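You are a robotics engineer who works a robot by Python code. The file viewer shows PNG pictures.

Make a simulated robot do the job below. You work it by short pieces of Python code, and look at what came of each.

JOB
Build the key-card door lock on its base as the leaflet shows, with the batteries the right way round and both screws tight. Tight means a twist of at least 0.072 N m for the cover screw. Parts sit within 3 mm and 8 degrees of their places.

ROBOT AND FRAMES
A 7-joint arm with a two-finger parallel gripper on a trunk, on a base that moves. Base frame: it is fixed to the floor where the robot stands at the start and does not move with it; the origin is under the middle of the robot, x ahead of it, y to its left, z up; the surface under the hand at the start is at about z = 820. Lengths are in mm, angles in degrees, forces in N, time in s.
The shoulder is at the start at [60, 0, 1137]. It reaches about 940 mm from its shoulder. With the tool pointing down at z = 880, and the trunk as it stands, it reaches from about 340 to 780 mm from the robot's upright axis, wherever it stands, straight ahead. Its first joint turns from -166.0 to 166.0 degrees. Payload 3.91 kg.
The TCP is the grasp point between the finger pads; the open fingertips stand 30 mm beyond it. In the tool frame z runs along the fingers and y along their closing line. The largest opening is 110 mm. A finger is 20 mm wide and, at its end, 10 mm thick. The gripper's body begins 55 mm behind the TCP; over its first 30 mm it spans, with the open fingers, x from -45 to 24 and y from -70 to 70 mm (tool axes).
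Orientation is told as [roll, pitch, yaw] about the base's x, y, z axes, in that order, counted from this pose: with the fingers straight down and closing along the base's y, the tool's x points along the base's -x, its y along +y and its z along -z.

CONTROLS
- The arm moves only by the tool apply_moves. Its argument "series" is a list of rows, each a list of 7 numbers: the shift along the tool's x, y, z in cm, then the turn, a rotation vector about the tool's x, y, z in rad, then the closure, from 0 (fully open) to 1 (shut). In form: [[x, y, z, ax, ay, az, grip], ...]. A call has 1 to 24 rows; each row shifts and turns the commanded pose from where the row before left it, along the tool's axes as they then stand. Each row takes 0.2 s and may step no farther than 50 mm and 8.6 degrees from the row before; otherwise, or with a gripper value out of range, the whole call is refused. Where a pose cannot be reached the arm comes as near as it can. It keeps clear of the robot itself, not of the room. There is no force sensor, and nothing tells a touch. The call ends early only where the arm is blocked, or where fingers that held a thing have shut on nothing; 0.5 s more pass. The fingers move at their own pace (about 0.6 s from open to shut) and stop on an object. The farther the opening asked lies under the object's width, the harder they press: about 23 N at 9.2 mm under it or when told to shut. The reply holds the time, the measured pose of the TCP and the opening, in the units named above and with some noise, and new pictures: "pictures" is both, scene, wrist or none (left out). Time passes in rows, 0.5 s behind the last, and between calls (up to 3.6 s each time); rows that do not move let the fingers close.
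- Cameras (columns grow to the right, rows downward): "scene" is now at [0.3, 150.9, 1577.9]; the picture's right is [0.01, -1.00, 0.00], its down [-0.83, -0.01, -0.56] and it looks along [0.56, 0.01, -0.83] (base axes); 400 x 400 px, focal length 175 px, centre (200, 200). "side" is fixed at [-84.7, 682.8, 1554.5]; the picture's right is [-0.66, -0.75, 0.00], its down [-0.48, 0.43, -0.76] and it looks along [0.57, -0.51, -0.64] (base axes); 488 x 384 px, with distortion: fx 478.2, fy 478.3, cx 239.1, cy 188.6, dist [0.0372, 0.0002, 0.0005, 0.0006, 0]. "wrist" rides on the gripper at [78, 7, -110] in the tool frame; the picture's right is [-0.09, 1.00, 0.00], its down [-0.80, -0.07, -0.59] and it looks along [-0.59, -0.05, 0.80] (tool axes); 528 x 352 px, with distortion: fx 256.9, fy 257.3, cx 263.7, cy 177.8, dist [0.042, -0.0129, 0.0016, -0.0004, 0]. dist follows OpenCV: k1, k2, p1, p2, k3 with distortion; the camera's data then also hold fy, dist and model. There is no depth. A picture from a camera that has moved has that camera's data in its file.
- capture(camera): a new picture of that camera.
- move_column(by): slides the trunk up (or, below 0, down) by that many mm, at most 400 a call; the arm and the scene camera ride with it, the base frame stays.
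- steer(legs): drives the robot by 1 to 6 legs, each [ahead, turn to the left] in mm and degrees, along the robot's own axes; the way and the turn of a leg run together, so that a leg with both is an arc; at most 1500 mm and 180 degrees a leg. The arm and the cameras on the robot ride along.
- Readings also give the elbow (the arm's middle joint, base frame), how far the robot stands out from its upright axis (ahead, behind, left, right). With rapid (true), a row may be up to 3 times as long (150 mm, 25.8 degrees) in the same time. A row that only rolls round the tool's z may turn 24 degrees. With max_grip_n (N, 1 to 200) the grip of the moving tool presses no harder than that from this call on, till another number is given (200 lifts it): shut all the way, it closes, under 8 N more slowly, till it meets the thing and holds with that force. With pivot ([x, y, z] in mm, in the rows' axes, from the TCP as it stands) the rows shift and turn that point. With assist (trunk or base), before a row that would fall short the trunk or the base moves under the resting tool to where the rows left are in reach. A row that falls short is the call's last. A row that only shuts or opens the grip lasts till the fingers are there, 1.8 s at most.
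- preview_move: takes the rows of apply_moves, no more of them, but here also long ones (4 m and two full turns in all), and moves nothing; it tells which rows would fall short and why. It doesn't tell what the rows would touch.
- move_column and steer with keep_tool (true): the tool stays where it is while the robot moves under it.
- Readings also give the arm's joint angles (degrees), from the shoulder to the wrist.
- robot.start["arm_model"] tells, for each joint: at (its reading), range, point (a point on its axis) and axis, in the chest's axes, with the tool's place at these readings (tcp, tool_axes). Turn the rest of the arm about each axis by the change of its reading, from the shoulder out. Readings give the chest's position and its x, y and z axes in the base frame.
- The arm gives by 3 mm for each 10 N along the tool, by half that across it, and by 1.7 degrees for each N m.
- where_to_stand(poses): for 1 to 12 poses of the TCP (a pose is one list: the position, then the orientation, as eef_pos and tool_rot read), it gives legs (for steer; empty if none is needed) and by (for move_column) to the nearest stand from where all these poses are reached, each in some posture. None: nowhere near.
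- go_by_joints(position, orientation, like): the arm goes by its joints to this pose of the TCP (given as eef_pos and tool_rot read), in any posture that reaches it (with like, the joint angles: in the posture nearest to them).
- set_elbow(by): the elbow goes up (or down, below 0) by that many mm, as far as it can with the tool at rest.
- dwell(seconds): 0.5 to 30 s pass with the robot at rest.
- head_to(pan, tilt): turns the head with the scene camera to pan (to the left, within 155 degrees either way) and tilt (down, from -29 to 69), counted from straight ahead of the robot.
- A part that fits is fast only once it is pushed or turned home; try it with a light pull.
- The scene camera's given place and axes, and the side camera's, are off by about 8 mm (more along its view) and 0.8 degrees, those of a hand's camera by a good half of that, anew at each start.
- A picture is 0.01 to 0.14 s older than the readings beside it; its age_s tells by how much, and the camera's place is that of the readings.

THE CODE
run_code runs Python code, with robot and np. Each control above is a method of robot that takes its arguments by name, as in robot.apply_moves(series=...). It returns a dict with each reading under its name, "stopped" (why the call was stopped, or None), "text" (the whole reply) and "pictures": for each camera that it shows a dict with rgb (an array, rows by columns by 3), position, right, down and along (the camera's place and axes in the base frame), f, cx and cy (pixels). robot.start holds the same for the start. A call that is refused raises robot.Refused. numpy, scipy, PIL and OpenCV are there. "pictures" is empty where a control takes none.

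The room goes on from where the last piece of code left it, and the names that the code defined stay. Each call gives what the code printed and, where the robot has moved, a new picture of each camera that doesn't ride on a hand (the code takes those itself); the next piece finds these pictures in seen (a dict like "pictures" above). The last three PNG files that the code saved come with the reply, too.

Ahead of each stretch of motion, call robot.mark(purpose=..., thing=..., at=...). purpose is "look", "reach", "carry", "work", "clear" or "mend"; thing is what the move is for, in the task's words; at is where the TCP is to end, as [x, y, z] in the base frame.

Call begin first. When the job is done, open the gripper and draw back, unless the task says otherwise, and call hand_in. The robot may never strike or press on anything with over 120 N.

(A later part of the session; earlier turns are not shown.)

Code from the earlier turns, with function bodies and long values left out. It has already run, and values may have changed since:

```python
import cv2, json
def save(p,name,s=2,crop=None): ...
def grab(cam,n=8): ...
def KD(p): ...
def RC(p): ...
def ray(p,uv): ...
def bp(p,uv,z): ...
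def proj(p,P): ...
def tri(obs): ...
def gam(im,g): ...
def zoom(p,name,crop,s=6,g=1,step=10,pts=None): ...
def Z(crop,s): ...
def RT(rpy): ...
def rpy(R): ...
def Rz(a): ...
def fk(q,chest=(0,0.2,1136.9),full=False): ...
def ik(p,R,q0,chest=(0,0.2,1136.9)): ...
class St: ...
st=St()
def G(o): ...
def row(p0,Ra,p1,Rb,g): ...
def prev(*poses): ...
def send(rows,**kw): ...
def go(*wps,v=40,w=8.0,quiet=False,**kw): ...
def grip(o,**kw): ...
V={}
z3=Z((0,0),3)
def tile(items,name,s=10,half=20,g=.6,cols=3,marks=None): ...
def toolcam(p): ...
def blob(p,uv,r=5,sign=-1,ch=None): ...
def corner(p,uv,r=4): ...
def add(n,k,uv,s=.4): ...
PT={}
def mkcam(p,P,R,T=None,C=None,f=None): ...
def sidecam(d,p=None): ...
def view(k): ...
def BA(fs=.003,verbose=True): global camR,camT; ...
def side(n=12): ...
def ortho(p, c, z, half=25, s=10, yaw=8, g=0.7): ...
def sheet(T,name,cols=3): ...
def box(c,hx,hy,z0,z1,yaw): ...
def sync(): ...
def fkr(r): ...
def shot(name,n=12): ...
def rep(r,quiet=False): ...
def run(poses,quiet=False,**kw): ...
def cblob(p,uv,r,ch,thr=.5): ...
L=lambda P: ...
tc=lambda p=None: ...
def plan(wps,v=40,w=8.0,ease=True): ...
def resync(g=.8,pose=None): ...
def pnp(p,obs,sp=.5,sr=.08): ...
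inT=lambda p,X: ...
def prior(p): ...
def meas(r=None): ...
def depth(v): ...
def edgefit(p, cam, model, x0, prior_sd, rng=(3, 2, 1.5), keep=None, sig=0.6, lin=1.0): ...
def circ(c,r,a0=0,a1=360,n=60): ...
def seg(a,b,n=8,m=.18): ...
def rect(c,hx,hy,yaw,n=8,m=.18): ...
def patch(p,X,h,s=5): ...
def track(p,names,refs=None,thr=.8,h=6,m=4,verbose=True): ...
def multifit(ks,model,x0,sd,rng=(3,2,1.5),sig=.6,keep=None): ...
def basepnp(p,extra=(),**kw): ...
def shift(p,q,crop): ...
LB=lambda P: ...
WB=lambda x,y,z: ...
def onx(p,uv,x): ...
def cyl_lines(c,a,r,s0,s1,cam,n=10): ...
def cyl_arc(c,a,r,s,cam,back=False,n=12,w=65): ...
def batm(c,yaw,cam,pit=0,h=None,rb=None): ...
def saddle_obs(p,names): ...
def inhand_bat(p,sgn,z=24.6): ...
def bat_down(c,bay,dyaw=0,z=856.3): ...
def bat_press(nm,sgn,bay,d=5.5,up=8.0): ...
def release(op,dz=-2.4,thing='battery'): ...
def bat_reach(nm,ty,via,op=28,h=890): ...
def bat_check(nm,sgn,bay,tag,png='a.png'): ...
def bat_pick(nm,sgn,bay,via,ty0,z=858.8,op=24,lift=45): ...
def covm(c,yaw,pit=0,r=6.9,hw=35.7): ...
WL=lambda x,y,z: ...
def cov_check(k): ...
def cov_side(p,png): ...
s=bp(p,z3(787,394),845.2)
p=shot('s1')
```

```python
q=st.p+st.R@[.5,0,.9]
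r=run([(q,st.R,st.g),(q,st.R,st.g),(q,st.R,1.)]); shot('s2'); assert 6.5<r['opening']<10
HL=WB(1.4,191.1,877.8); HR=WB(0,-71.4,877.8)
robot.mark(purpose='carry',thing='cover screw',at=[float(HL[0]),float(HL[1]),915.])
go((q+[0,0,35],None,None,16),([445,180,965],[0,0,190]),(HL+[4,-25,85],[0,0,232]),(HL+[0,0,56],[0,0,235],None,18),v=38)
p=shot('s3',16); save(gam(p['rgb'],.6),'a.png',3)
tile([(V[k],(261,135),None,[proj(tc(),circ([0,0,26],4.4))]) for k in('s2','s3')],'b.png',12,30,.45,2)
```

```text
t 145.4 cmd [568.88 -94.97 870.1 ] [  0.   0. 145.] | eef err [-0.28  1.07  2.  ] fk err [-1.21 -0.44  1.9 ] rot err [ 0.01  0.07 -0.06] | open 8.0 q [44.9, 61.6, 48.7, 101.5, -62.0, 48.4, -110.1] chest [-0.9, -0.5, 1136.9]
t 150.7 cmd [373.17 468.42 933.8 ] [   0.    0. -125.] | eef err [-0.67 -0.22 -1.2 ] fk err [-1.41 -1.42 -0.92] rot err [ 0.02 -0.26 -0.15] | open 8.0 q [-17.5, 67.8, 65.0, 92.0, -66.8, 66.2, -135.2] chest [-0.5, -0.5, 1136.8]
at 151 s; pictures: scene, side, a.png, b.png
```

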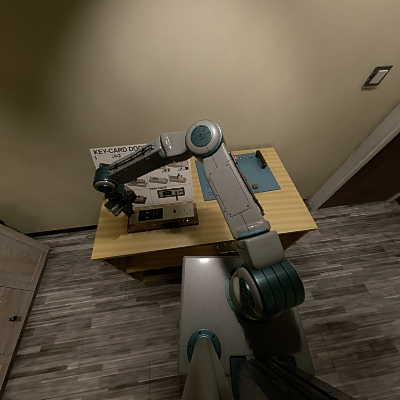

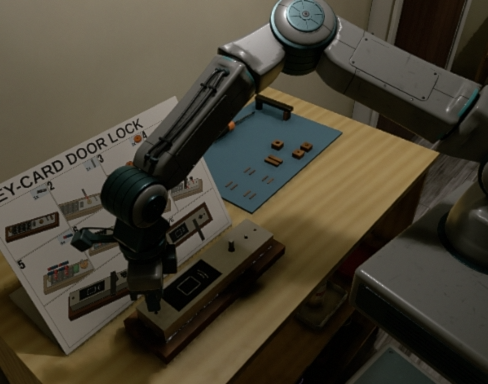

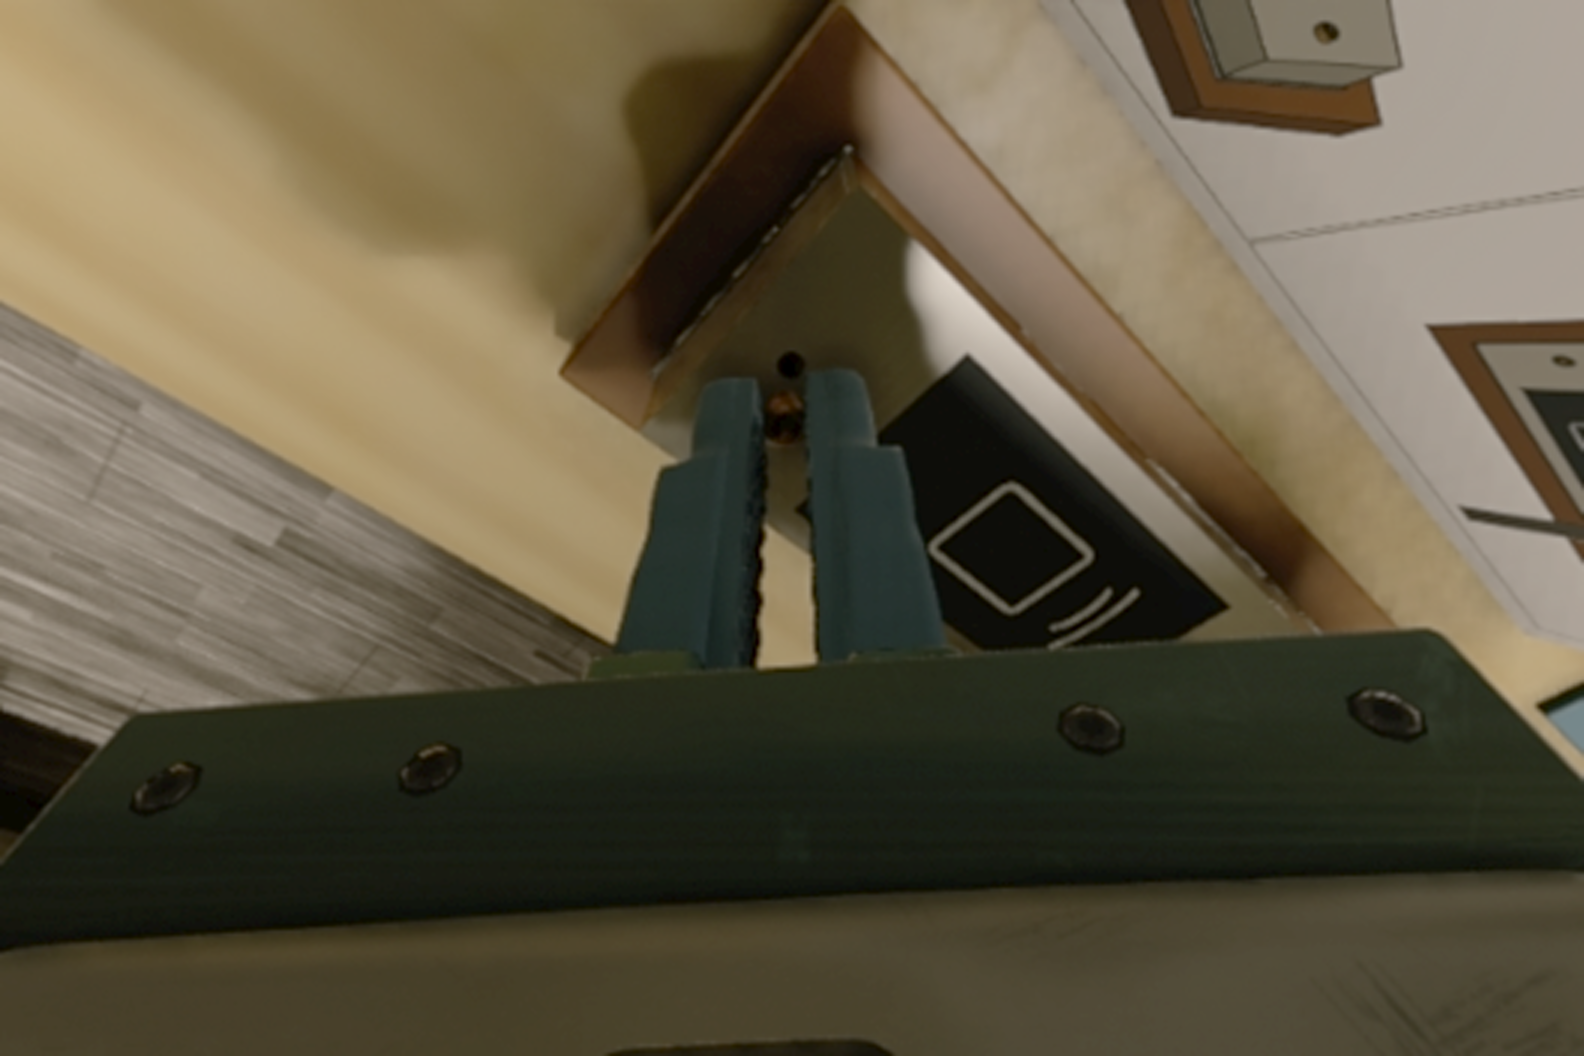

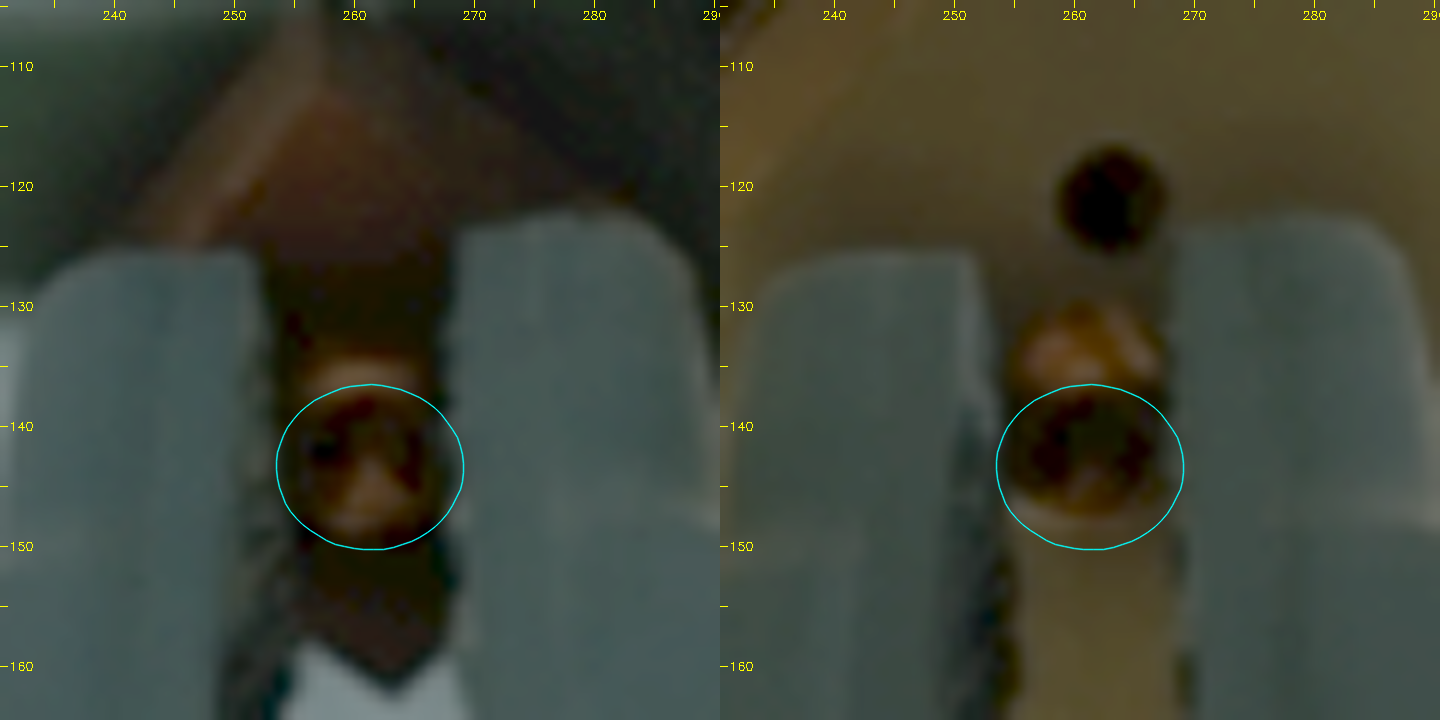

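```python
pnp(p,[('lf2',z3(1326,32)),('lf4',z3(1173,115)),('lf3',z3(1426,326)),('lf1',z3(1563,360))],.8,.1); print(p['P'])
h=bp(p,(263.1,121.1),877.8); print(LB(h),inT(p,h),[LB(bp(p,z3(*u),877.8)) for u in((969,354),(1230,607))])
scT=np.array([1.1,-.1,37.]); tipw=p['P']+p['R']@scT; tgt=.5*h+.5*WB(.8,191.5,877.8); d=tgt-tipw; print(d)
go((st.p+[d[0],d[1],d[2]+4],),v=6)
p=shot('s4',20); pnp(p,[(n,blob(p,proj(p,PT[n]),7 if n=='lf2' else 5)) for n in('lf2',)],.8,.1); print(p['P'],LB(p['P']+p['R']@scT),inT(p,h))
tile([(V[k],(261,135),[proj(V[k],h)],[proj(tc(),circ(scT,2.2)),proj(V[k],circ(h,3))]) for k in('s3','s4')],'b.png',12,30,.45,2)
```

```text
pnp [ 0.13  1.22 -0.18  0.01 -0.01  0.05] res 0.3 P-cmd [-0.94  0.39 -1.07]
[372.23 468.82 932.73]
[  1.82 191.1  877.8 ] [ 0.33  1.11 54.93] [array([ 29.17, 163.96, 877.8 ]), array([ 28.16,  55.29, 877.8 ])]
[  0.1   -1.19 -17.93]
t 151.8 cmd [373.27 467.24 919.87] [   0.    0. -125.] | eef err [-1.07 -0.74 -2.17] fk err [-0.67 -1.2  -1.23] rot err [ 0.09 -0.17 -0.17] | open 8.0 q [-17.7, 68.8, 63.9, 92.1, -67.7, 64.9, -134.9] chest [-0.4, -0.4, 1136.8]
pnp [ 0.41  0.86 -0.18  0.01  0.    0.03] res 0.1 P-cmd [-0.16 -0.19 -1.98]
[373.1  467.04 917.89] [  1.94 190.67 880.9 ] [ 1.32 -0.49 40.1 ]
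at 152 s; pictures: scene, side, b.png
```

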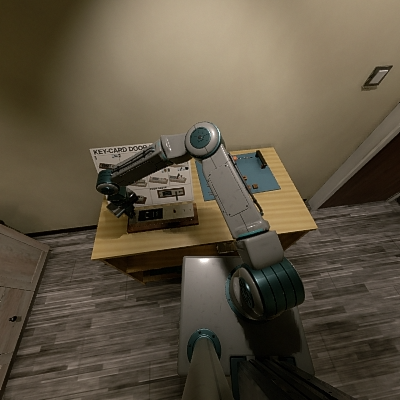

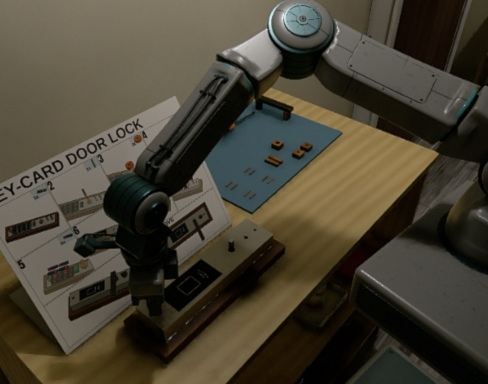

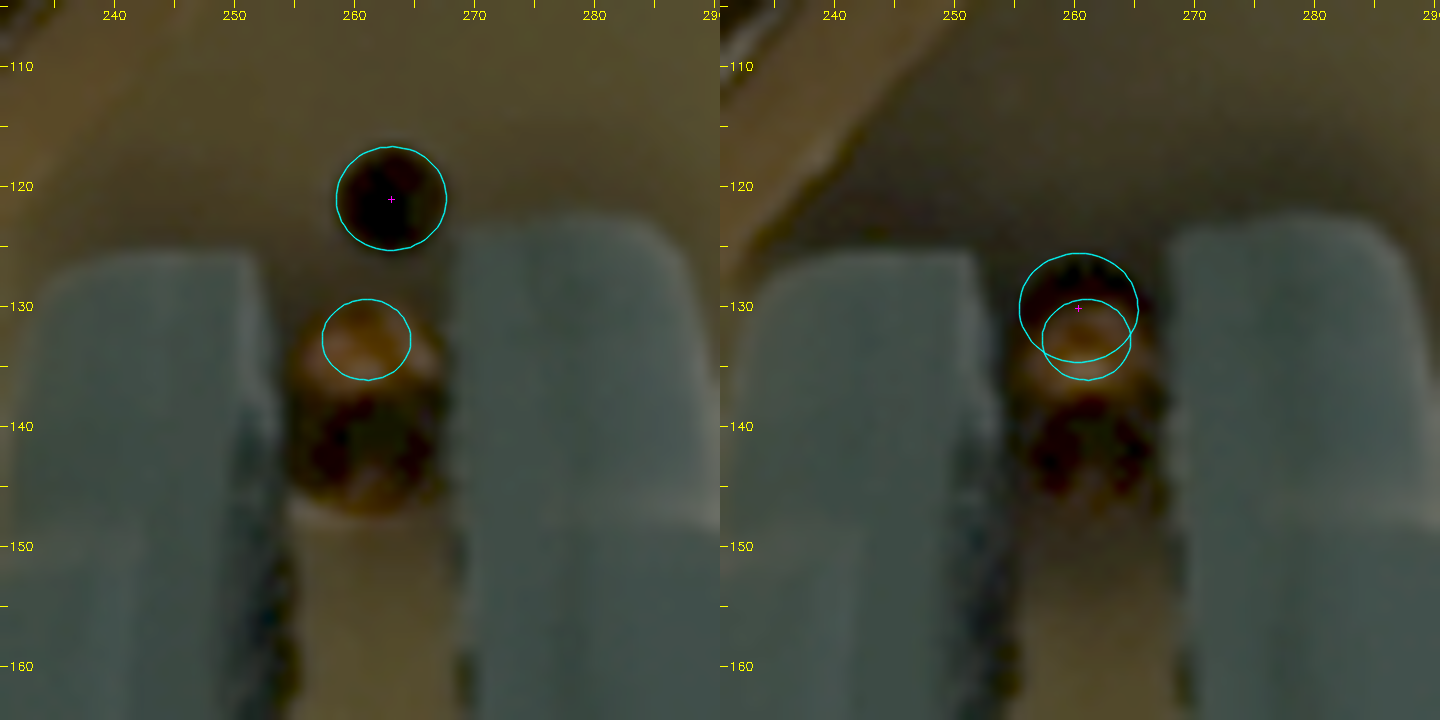

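```python
def lfpnp(p,names=('lf1','lf2','lf3','lf4'),sp=.8):
    o=[]
    for n in names:
        uv=proj(p,PT[n])
        if 9<uv[0]<517 and 9<uv[1]<228-uv[0]*.066 and not(200<uv[0]<320 and uv[1]>115):
            try: o.append((n,blob(p,uv,7) if n in('lf1','lf2') else corner(p,uv)))
            except Exception: pass
    if o: pnp(p,o,sp,.1)
    print([n for n,_ in o],'tcp',LB(p['P']),rpy(p['R']))
d=Rz(8)@[-.65,.6,0]
go((st.p+d*.5+[0,0,-3],),(st.p+d+[0,0,-8.5],),v=3)
p=shot('s5',20); lfpnp(p,('lf2',)); print(LB(p['P']+p['R']@scT))
tile([(V[k],(261,135),[proj(V[k],h)]) for k in('s4','s5')],'b.png',12,30,.4,2); zoom(side(),'a.png',(135,285,180,330),16,.5)
```

```text
t 153.1 cmd [372.54 467.74 911.37] [   0.    0. -125.] | eef err [0.86 0.56 0.33] fk err [-1.15 -1.38  0.62] rot err [ 0.06 -0.17 -0.13] | open 8.0 q [-18.1, 69.3, 63.3, 92.0, -68.1, 64.4, -134.7] chest [-0.6, -0.8, 1136.9]
pnp [ 0.09  0.62 -0.24  0.01  0.01  0.02] res 0.06 P-cmd [-0.41  0.19  0.38]
['lf2'] tcp [  0.3  190.75 911.75] [   0.1     0.15 -125.12]
[  1.1  191.65 874.75]
at 153 s; pictures: scene, side, b.png, a.png
```

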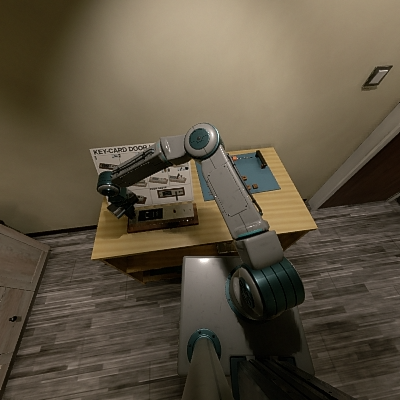

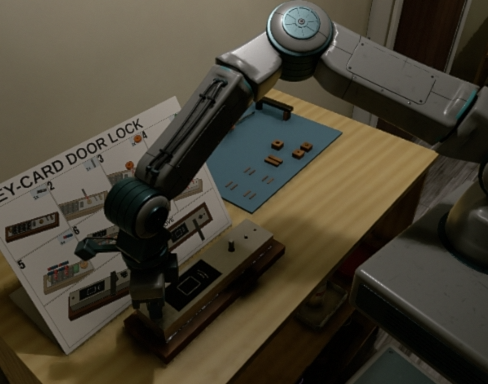

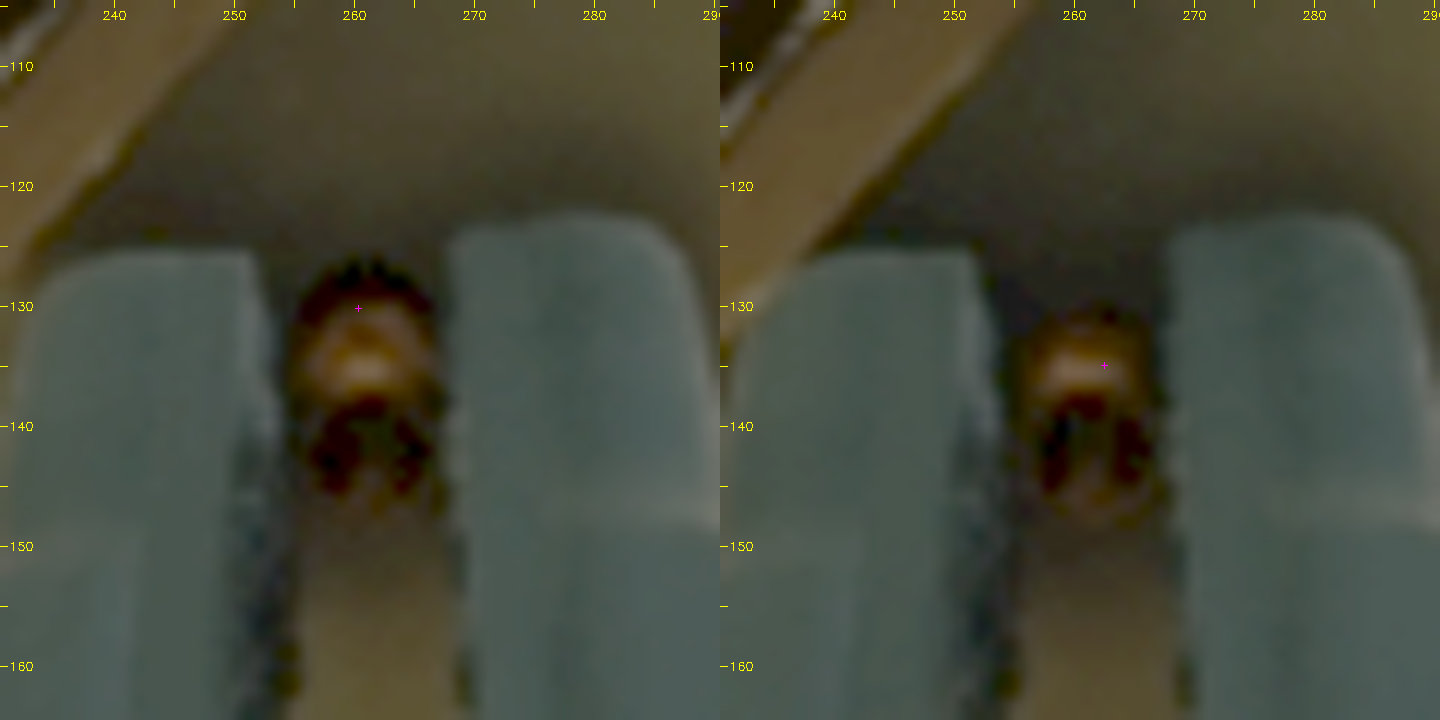

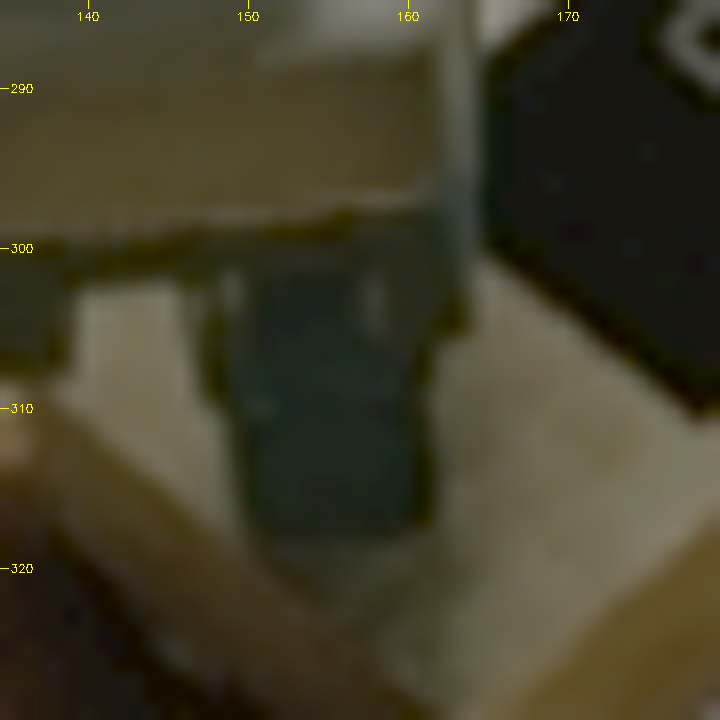

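```python
def turn(deg,piv=(0,0,0),dz=0,step=8.5,**kw):
    n=int(np.ceil(abs(deg)/step)); c=st.p+st.R@np.array(piv,float); P=[]
    for i in range(1,n+1):
        R=st.R@Rz(deg*i/n); P.append((c-R@np.array(piv,float)+[0,0,dz*i/n],R,st.g))
    return run(P,**kw)
robot.mark(purpose='work',thing='cover screw',at=[float(HL[0]),float(HL[1]),908.5])
turn(200,(1.0,-.1,0),-.5)
p=shot('s6',20); lfpnp(p); print(st.last['text'].split('\n')[6])
tile([(V[k],(261,135)) for k in('s5','s6')],'b.png',12,30,.4,2); save(gam(p['rgb'],.6),'a.png',2)
```

```text
t 158.5 cmd [373.79 469.27 910.87] [ 0.  0. 35.] | eef err [-0.29 -0.27  0.23] fk err [-0.55 -1.1   0.68] rot err [-0.23 -0.25 -0.19] | open 8.0 q [-34.9, 53.5, 32.0, 91.6, -36.8, 45.9, 48.1] chest [0.5, 0.3, 1138.7]
pnp [-0.13  0.59  0.04  0.04  0.   -0.01] res 0.62 P-cmd [-0.77 -0.39  0.42]
['lf1', 'lf3', 'lf4'] tcp [  1.32 191.58 911.29] [-0.3  -0.09 34.8 ]
joints allow a turn about the tool's z of: [190.0, -240.0]
at 158 s; pictures: scene, side, b.png, a.png
```

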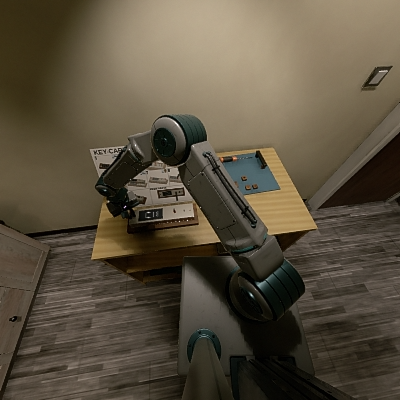

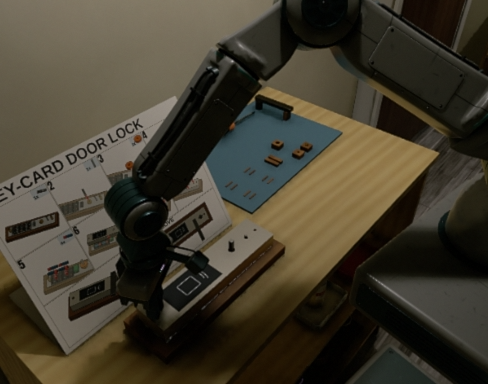

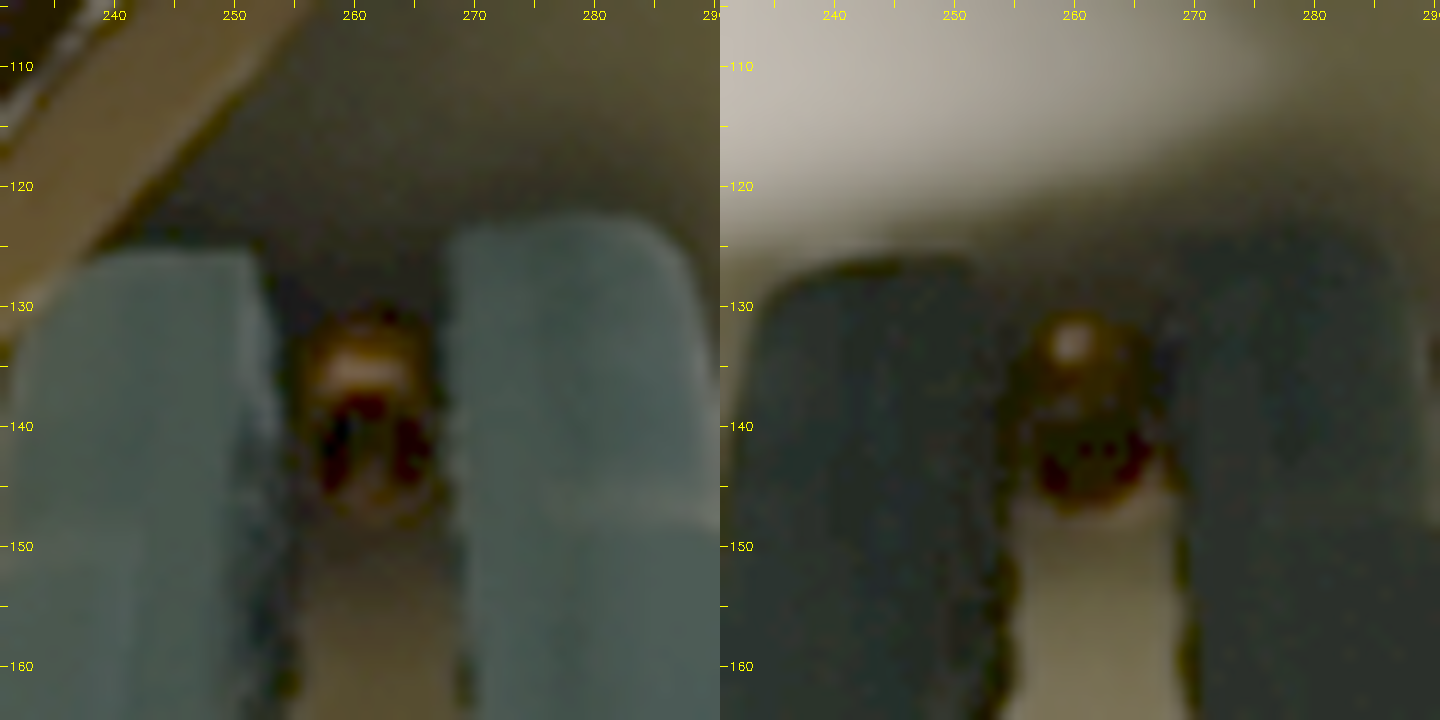

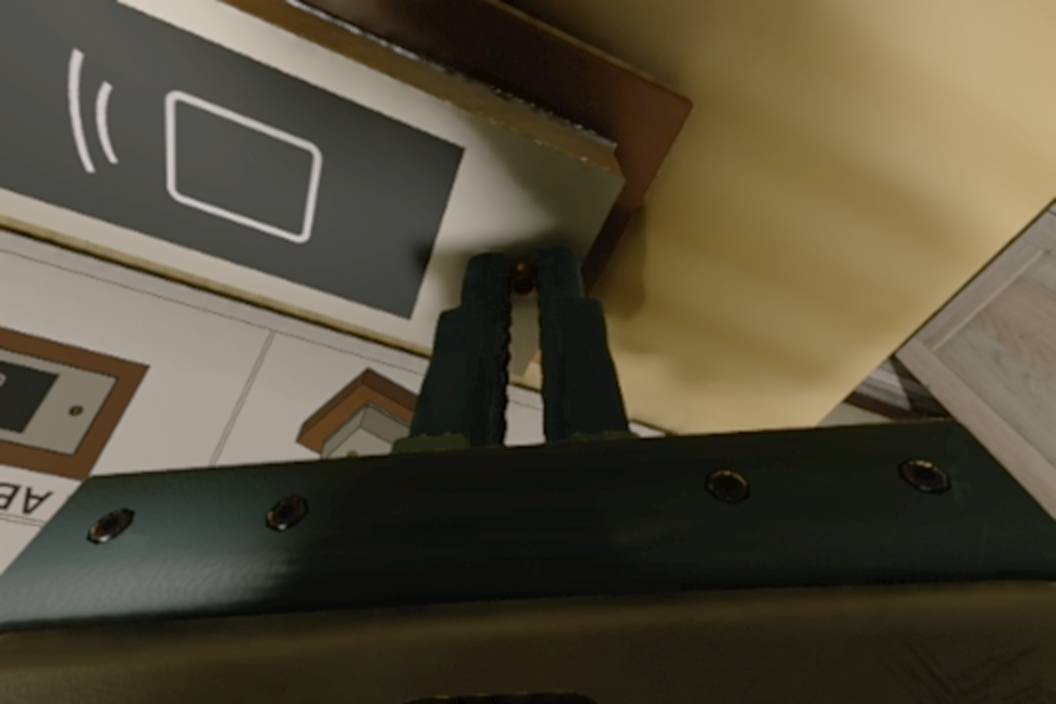

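```python
turn(135,(.8,-.1,0),-.3)
p=shot('s7',20); lfpnp(p)
go((st.p+[0,0,3.3],),v=2)
p=shot('s8',20); lfpnp(p)
print(shift(V['s7'],V['s8'],(330,20,420,110)))
tile([(V[k],(261,135)) for k in('s7','s8')],'b.png',12,30,.4,2); save(gam(p['rgb'],.6),'a.png',2)
```

```text
t 162.0 cmd [373.15 467.93 910.57] [   0.    0. -100.] | eef err [-1.65  0.17 -0.07] fk err [-1.11 -0.09  0.47] rot err [-0.18 -0.31 -0.27] | open 8.0 q [-56.6, 48.4, -0.3, 91.8, -0.2, 39.7, 156.9] chest [-0.5, -0.0, 1136.5]
pnp [ 0.09  0.38  0.48 -0.04  0.    0.05] res 0.47 P-cmd [-1.41  0.16  0.79]
['lf2', 'lf3', 'lf4'] tcp [ -0.05 190.97 911.36] [   0.34   -0.16 -100.22]
t 162.9 cmd [373.15 467.93 913.87] [   0.    0. -100.] | eef err [-1.55  0.17 -3.37] fk err [-1.29  0.31 -2.36] rot err [-0.25 -0.32 -0.12] | open 8.0 q [-56.6, 48.3, -0.3, 91.9, -0.2, 39.8, 156.7] chest [-0.2, 1.2, 1136.9]
pnp [ 0.12  0.4   0.04 -0.01 -0.03  0.01] res 0.68 P-cmd [-1.14  0.45 -2.74]
['lf2', 'lf3', 'lf4'] tcp [  0.25 191.22 911.13] [   0.39   -0.19 -100.11]
[0.18 0.29]
at 163 s; pictures: scene, side, b.png, a.png
```

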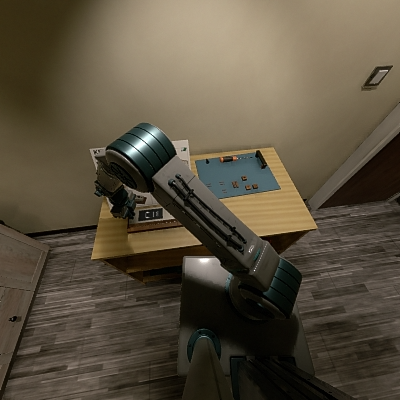

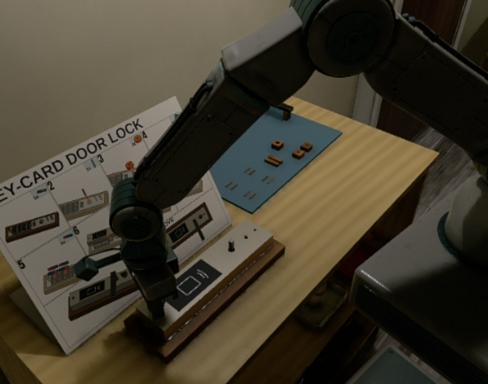

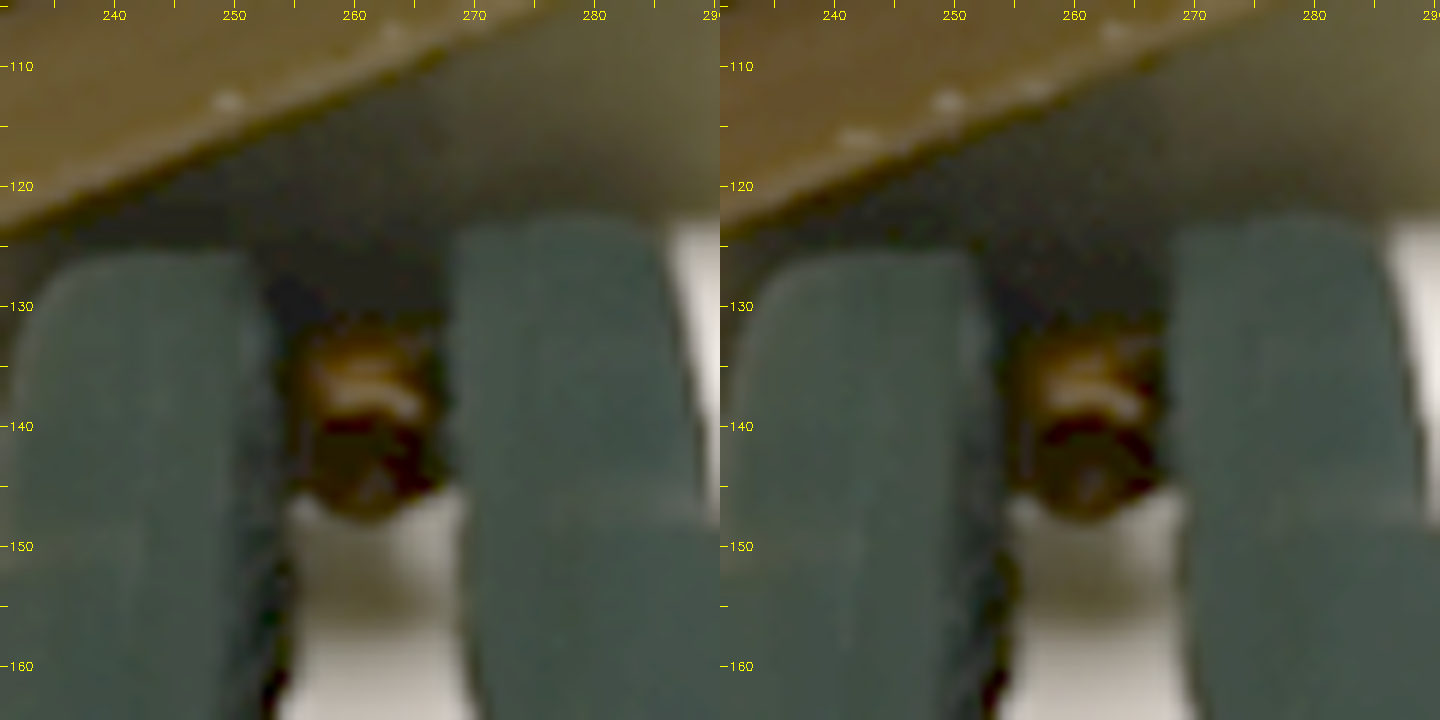

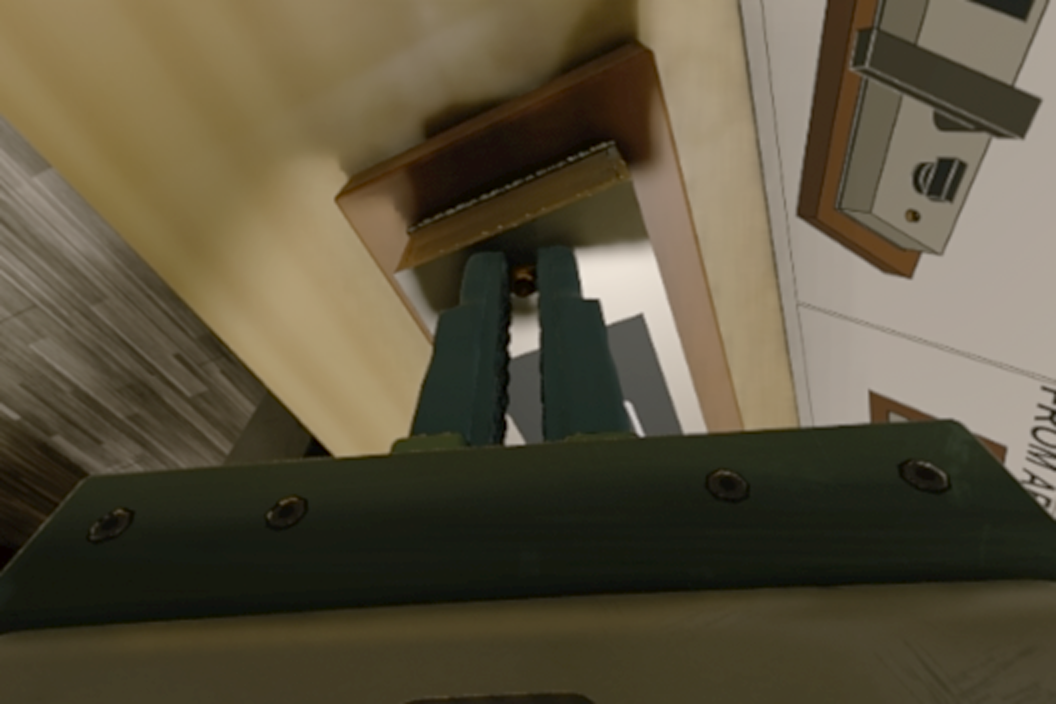

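```python
def rolls(p,R,g,deg,step=23.9):
    n=int(np.ceil(abs(deg)/step)); return [(p,R@Rz(deg*i/n),g) for i in range(1,n+1)]
def rewind(c,deg,op=17,**kw):
    c=np.array(c,float); return run([(c,st.R,G(op))]+rolls(c,st.R,G(op),-deg),**kw)
def stroke(deg,**kw): return run([(st.p,st.R,1.)]+rolls(st.p,st.R,1.,deg),**kw)
run([(st.p+[0,0,-1.6],st.R,1.),(st.p+[0,0,-1.6],st.R,G(17))],quiet=True)
AX=[373.3,468.7]
rewind(AX+[910.8],310)
p=shot('s9',20); lfpnp(p)
stroke(310,max_grip_n=14)
p=shot('s10',20); lfpnp(p)
tile([(V[k],(261,140),None,[proj(tc(),circ([0,0,V[k]['P'][2]-877.8],4.4))]) for k in('s9','s10')],'b.png',14,24,.4,2)
```

```text
t 166.9 cmd [373.3 468.7 910.8] [   0.    0. -150.] | eef err [-0.6 -0.3 -0.3] fk err [-1.96 -1.13 -1.3 ] rot err [-0.02 -0.03  0.22] | open 16.9 q [-19.2, 68.0, 60.9, 91.6, -65.9, 62.6, -111.2] chest [-1.1, -0.4, 1137.0]
[] tcp [  0.24 190.67 909.97] [   0.03    0.02 -149.78]
t 171.1 cmd [373.3 468.7 910.8] [   0.    0. -100.] | eef err [ 0.2  0.4 -2.5] fk err [-1.4  -0.93 -1.14] rot err [-0.14  0.08 -0.09] | open 7.9 q [-55.3, 48.7, 1.4, 91.5, -1.7, 39.9, 157.6] chest [-1.0, -0.3, 1137.0]
pnp [-0.1   0.13  0.11 -0.02 -0.03 -0.01] res 0.59 P-cmd [-0.65  0.32 -1.47]
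['lf2', 'lf3', 'lf4'] tcp [  0.97 191.76 909.33] [  -0.02   -0.16 -100.1 ]
at 171 s; pictures: scene, side, b.png
```

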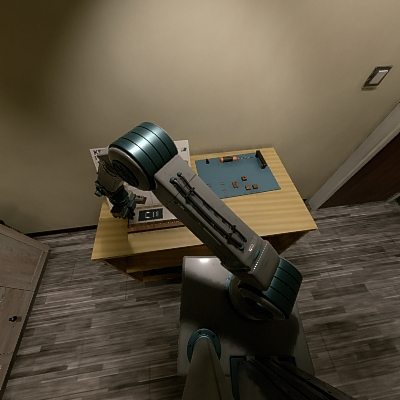

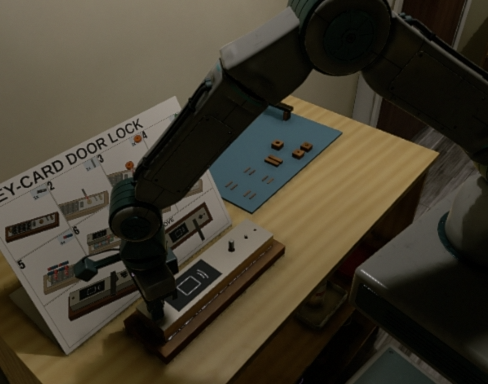

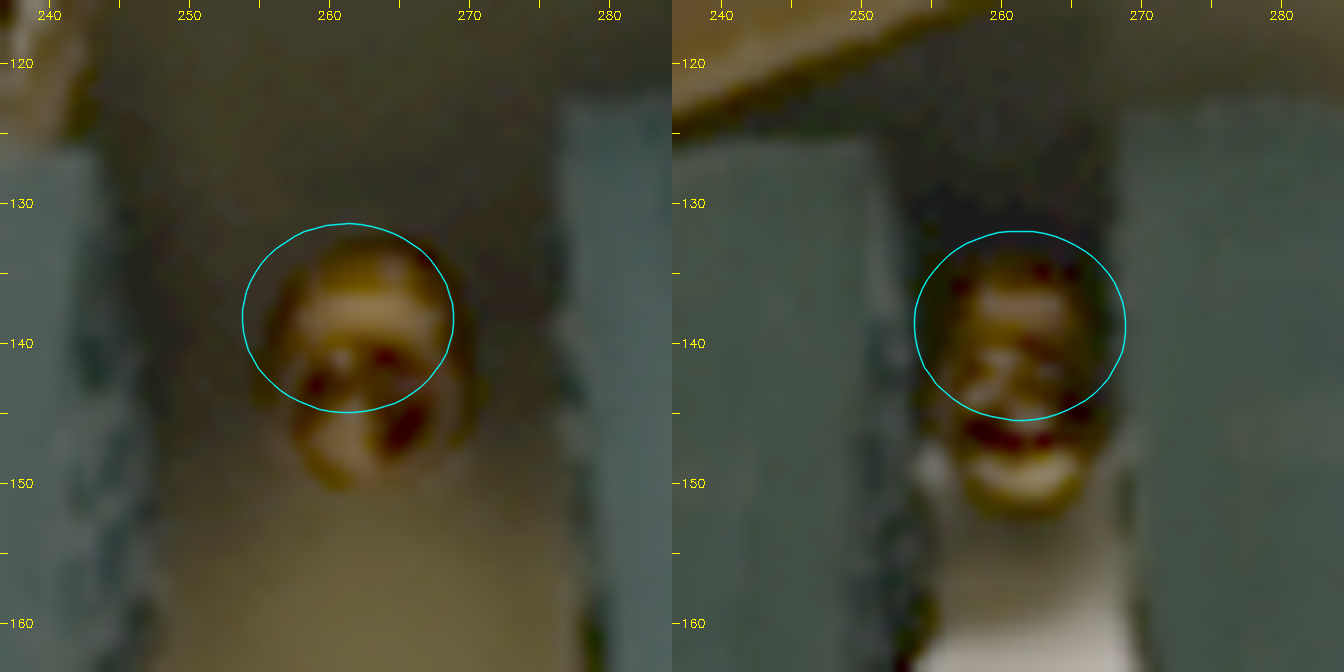

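```python
def headtile(ks,name,zt=882.5,cols=4,g=.5):
    T=[]
    for k in ks:
        p=V[k]; a=(7-(np.arange(350)+.5)/25); A,B=np.meshgrid(a,a,indexing='ij'); uv=proj(tc(),np.stack([A,-B,A*0+26],-1).reshape(-1,3)).reshape(350,350,2).astype(np.float32)
        im=cv2.remap(p['rgb'].astype(np.float32),uv[...,0],uv[...,1],cv2.INTER_LANCZOS4); im=np.clip(im/np.percentile(im[90:260,90:260],99.5),0,1)**g*255; im=im.astype(np.uint8).copy(); cv2.putText(im,k,(5,20),0,.6,(255,0,255),2); T.append(im)
    sheet(T,name,cols)
for i,z in ((11,910.0),(13,909.5)):
    rewind(AX+[z],310,op=24,quiet=True); p=shot('s%d'%i,40); print(LB(p['P']))
    stroke(310); p=shot('s%d'%(i+1),20); lfpnp(p)
rewind(AX+[909.2],310,op=24,quiet=True); p=shot('s15',40); print(LB(p['P']))
headtile(['s9','s11','s13','s15','s10','s12','s14'],'a.png',g=.8)
```

```text
[ -0.4  191.02 910.43]
t 178.7 cmd [373.3 468.7 910. ] [   0.    0. -100.] | eef err [-0.6  0.2 -0.2] fk err [-1.82 -1.65 -0.69] rot err [-0.15  0.18 -0.23] | open 8.1 q [-55.1, 48.7, 1.6, 91.6, -1.8, 39.9, 157.8] chest [-1.3, -0.2, 1137.0]
pnp [ 0.01  0.92  0.61 -0.02  0.02 -0.02] res 1.26 P-cmd [-1.2  -0.02  0.16]
['lf2', 'lf3', 'lf4'] tcp [  0.38 191.51 910.16] [  -0.17   -0.21 -100.26]
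[  0.55 190.93 909.82]
t 186.2 cmd [373.3 468.7 909.5] [   0.    0. -100.] | eef err [-0.3  0.2 -0.7] fk err [-0.32 -1.56 -1.25] rot err [ 0.04  0.16 -0.1 ] | open 7.9 q [-54.5, 48.7, 2.4, 91.6, -2.5, 39.8, 158.1] chest [0.1, -0.6, 1135.8]
pnp [-0.01  0.4  -0.22 -0.06  0.01  0.06] res 0.89 P-cmd [-0.19 -0.46 -1.02]
['lf2', 'lf3', 'lf4'] tcp [  1.32 190.93 908.48] [  -0.16   -0.04 -100.04]
[  0.17 190.85 909.2 ]
at 190 s; pictures: scene, side, a.png
```

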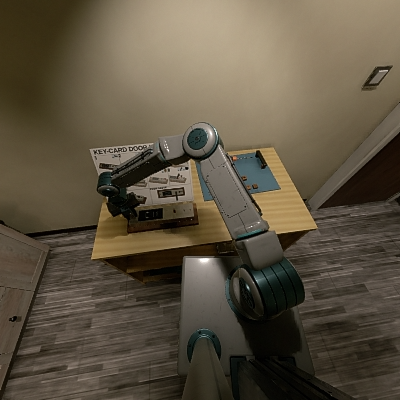

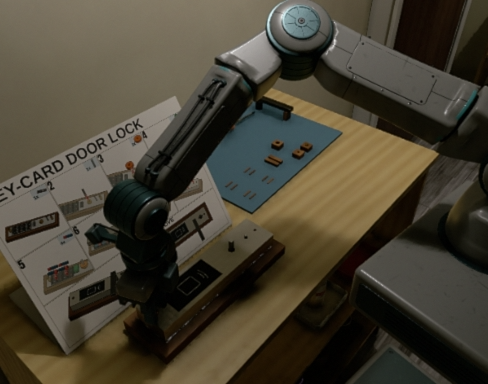

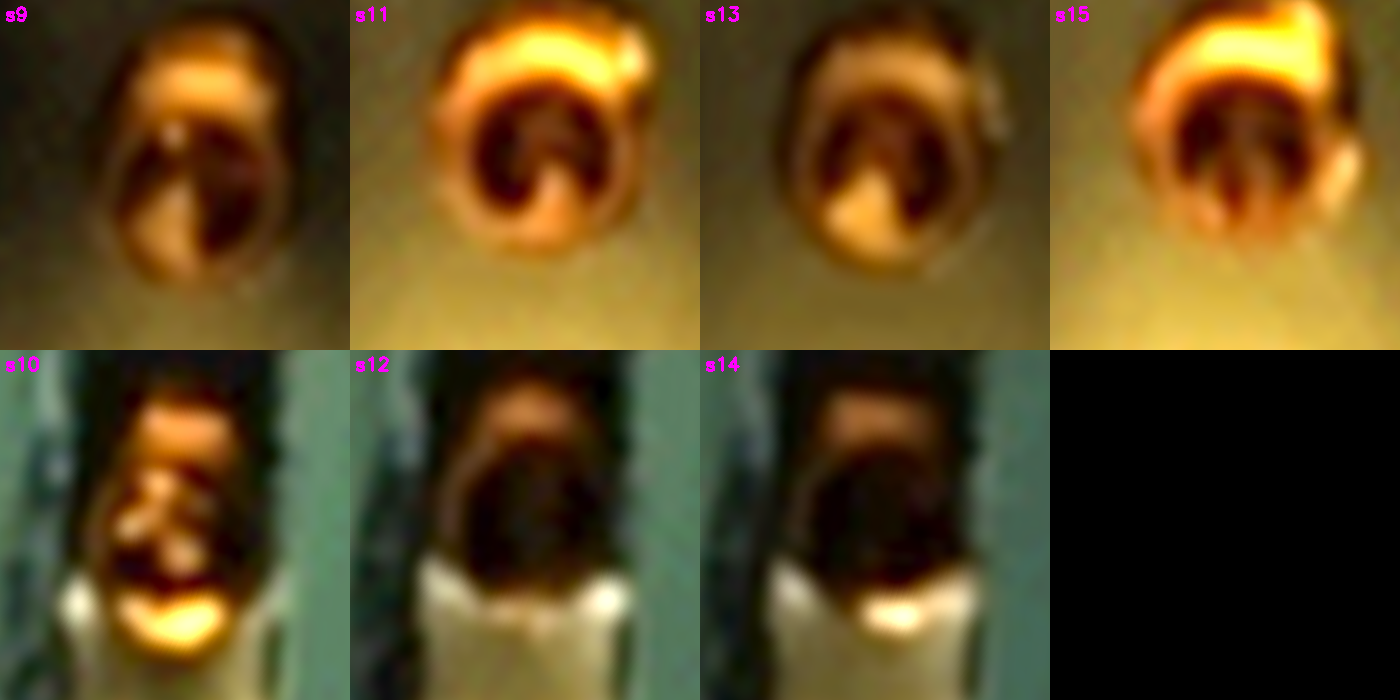

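```python
save(gam(V['s15']['rgb'],.6),'a.png',3)
PAN={'pFL':WB(27.8,164.8,877.8),'pNL':WB(-26.4,164.8,877.8),'pFR':WB(27.4,55.5,877.8),'pNR':WB(-27,55.5,877.8)}
for k in('s3','s5','s6','s7','s9','s10','s11','s12','s13','s14','s15'):
    p=V[k]; print(k,[(n,LB(bp(p,corner(p,proj(p,X),5),877.8))[:2]) for n,X in PAN.items() if 8<proj(p,X)[0]<520 and 8<proj(p,X)[1]<212 and not 205<proj(p,X)[0]<320])
sheet([ortho(V[k],WB(.8,191.5,0),877.8,(45,45),4,g=.5) for k in('s9','s11','s13','s15')],'b.png',4)
```

```text
s3 [('pFL', array([ 27.8, 164.8])), ('pFR', array([28.37, 55.02]))]
s5 [('pFL', array([ 27.8, 164.8]))]
s6 []
s7 []
s9 [('pFL', array([ 27.8, 164.8])), ('pFR', array([27.4, 55.5]))]
s10 []
s11 [('pFL', array([ 27.8, 164.8])), ('pFR', array([27.4, 55.5]))]
s12 []
s13 [('pFL', array([ 27.8, 164.8])), ('pFR', array([27.4, 55.5]))]
s14 []
s15 [('pFL', array([ 27.8, 164.8])), ('pFR', array([27.4, 55.5]))]
at 190 s; pictures: a.png, b.png
```

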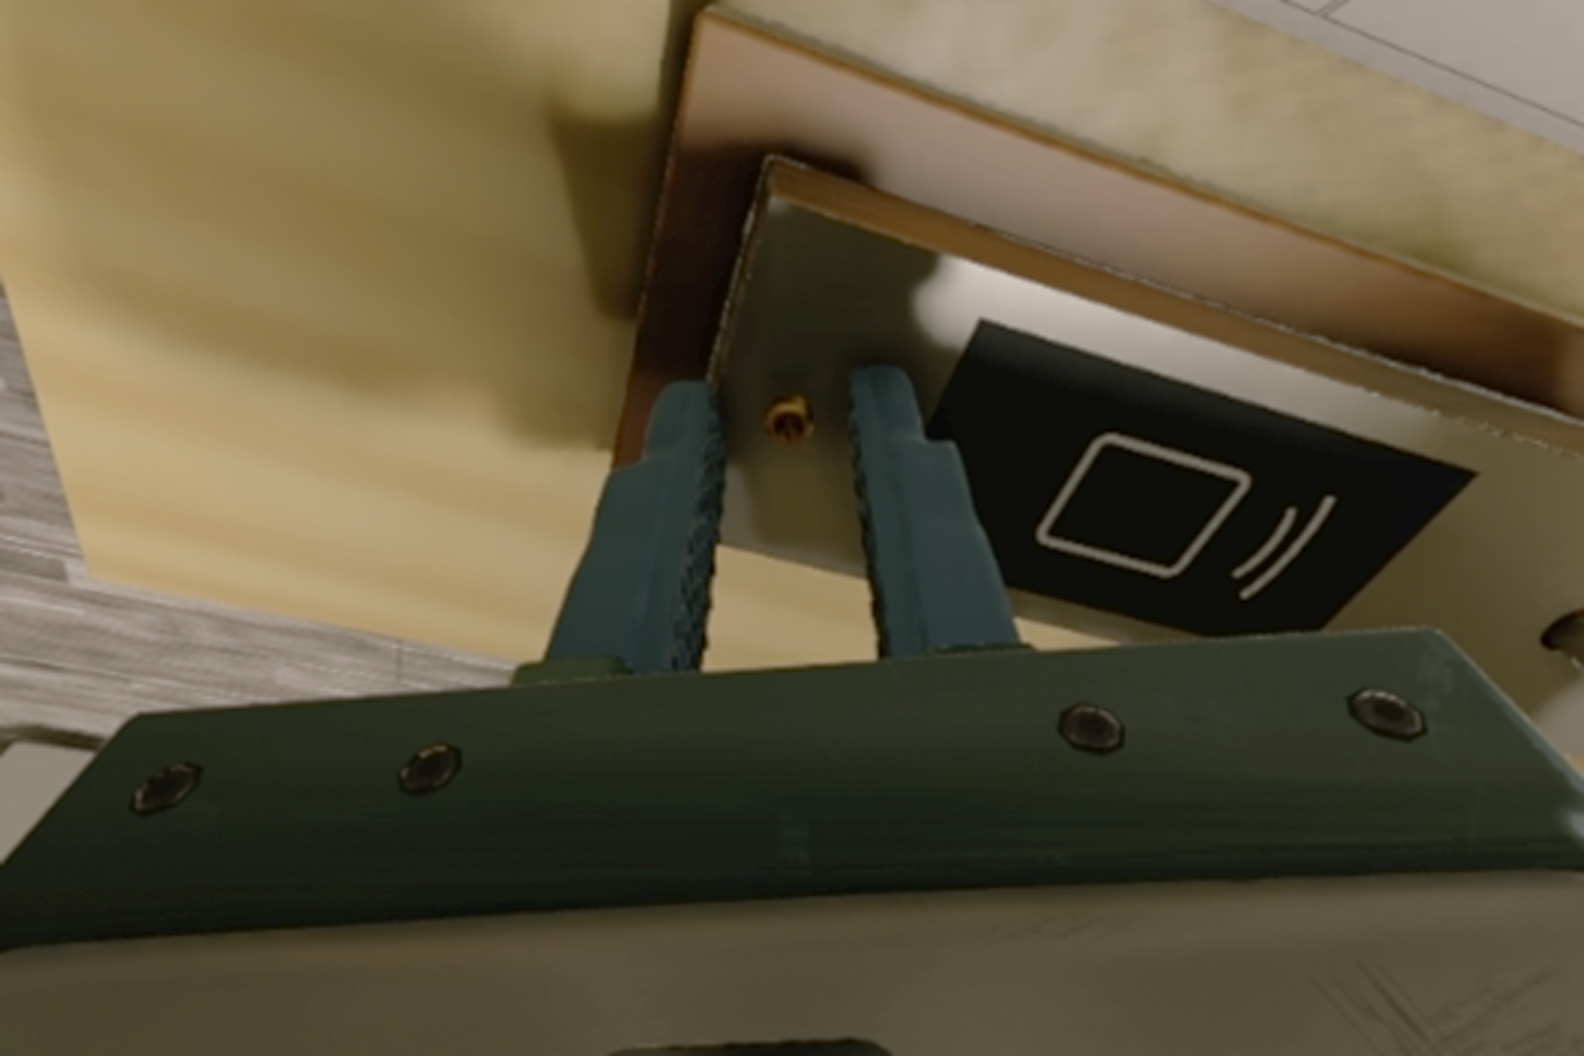

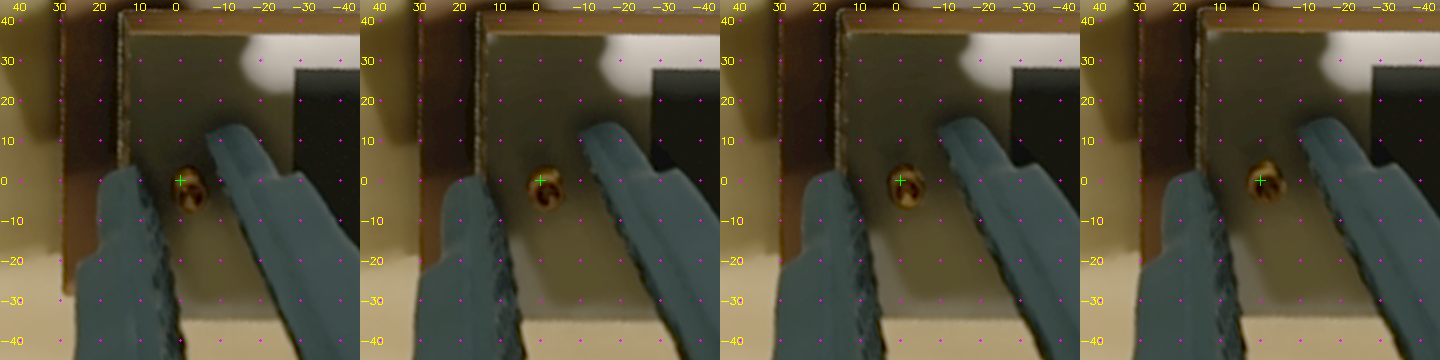

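```python
def recess(p,uv0,z):
    X=bp(p,uv0,z); x,E,r=edgefit(p,p,lambda x:[circ([x[0],x[1],z],2.85,n=40),circ([x[0],x[1],z],4.2,rpy(p['R'])[2]-70,rpy(p['R'])[2]+70,n=20)],X[:2],[.7,.7],rng=(1,.8),sig=.4,lin=.6); return np.array([x[0],x[1],z])
def reg(p,q,X,h=12):
    T=patch(p,X,h); I=patch(q,X,h+4); c=cv2.matchTemplate(I,T,cv2.TM_CCOEFF_NORMED); i,j=np.unravel_index(c.argmax(),c.shape)
    f=lambda a,b,d:(a-d)/(2*(a-2*b+d)); return np.array([(i+f(c[i-1,j],c[i,j],c[i+1,j]))/5-4,(j+f(c[i,j-1],c[i,j],c[i,j+1]))/5-4,0])
def tl(x,y): return proj(tc(),[7-y/25,-(7-x/25),26])
for k,xy in(('s9',(190,188)),('s11',(190,153)),('s13',(187,166)),('s15',(192,147))):
    p=V[k]; d=reg(V['s9'],p,PAN['pFL'],7); uv=tl(*xy); dd=ray(p,uv)[0]; o=p['position']-d
    X=bp(p,uv,882)-d; print(k,d,LB(X),'height if on axis',882+((X-WB(.8,191.5,882))@-Rz(30)[:,0])/np.tan(np.radians(29)))
print(LB(bp(V['s15'],z3(981,319),877.8))-reg(V['s9'],V['s15'],PAN['pFL'],7)@Rz(8))
```

```text
s9 [-0. -0.  0.] [ -1.06 189.58 882.  ] height if on axis 886.408970132231
s11 [-0.19  0.6   0.  ] [ -0.53 189.69 882.  ] height if on axis 885.4421825421617
s13 [0.24 0.59 0.  ] [ -0.2  189.71 882.  ] height if on axis 884.8773537919459
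s15 [0.6  0.67 0.  ] [  0.2  189.87 882.  ] height if on axis 884.0979103388845
[ 28.61 162.68 877.8 ]
at 190 s; pictures: none, as the robot has not moved
```

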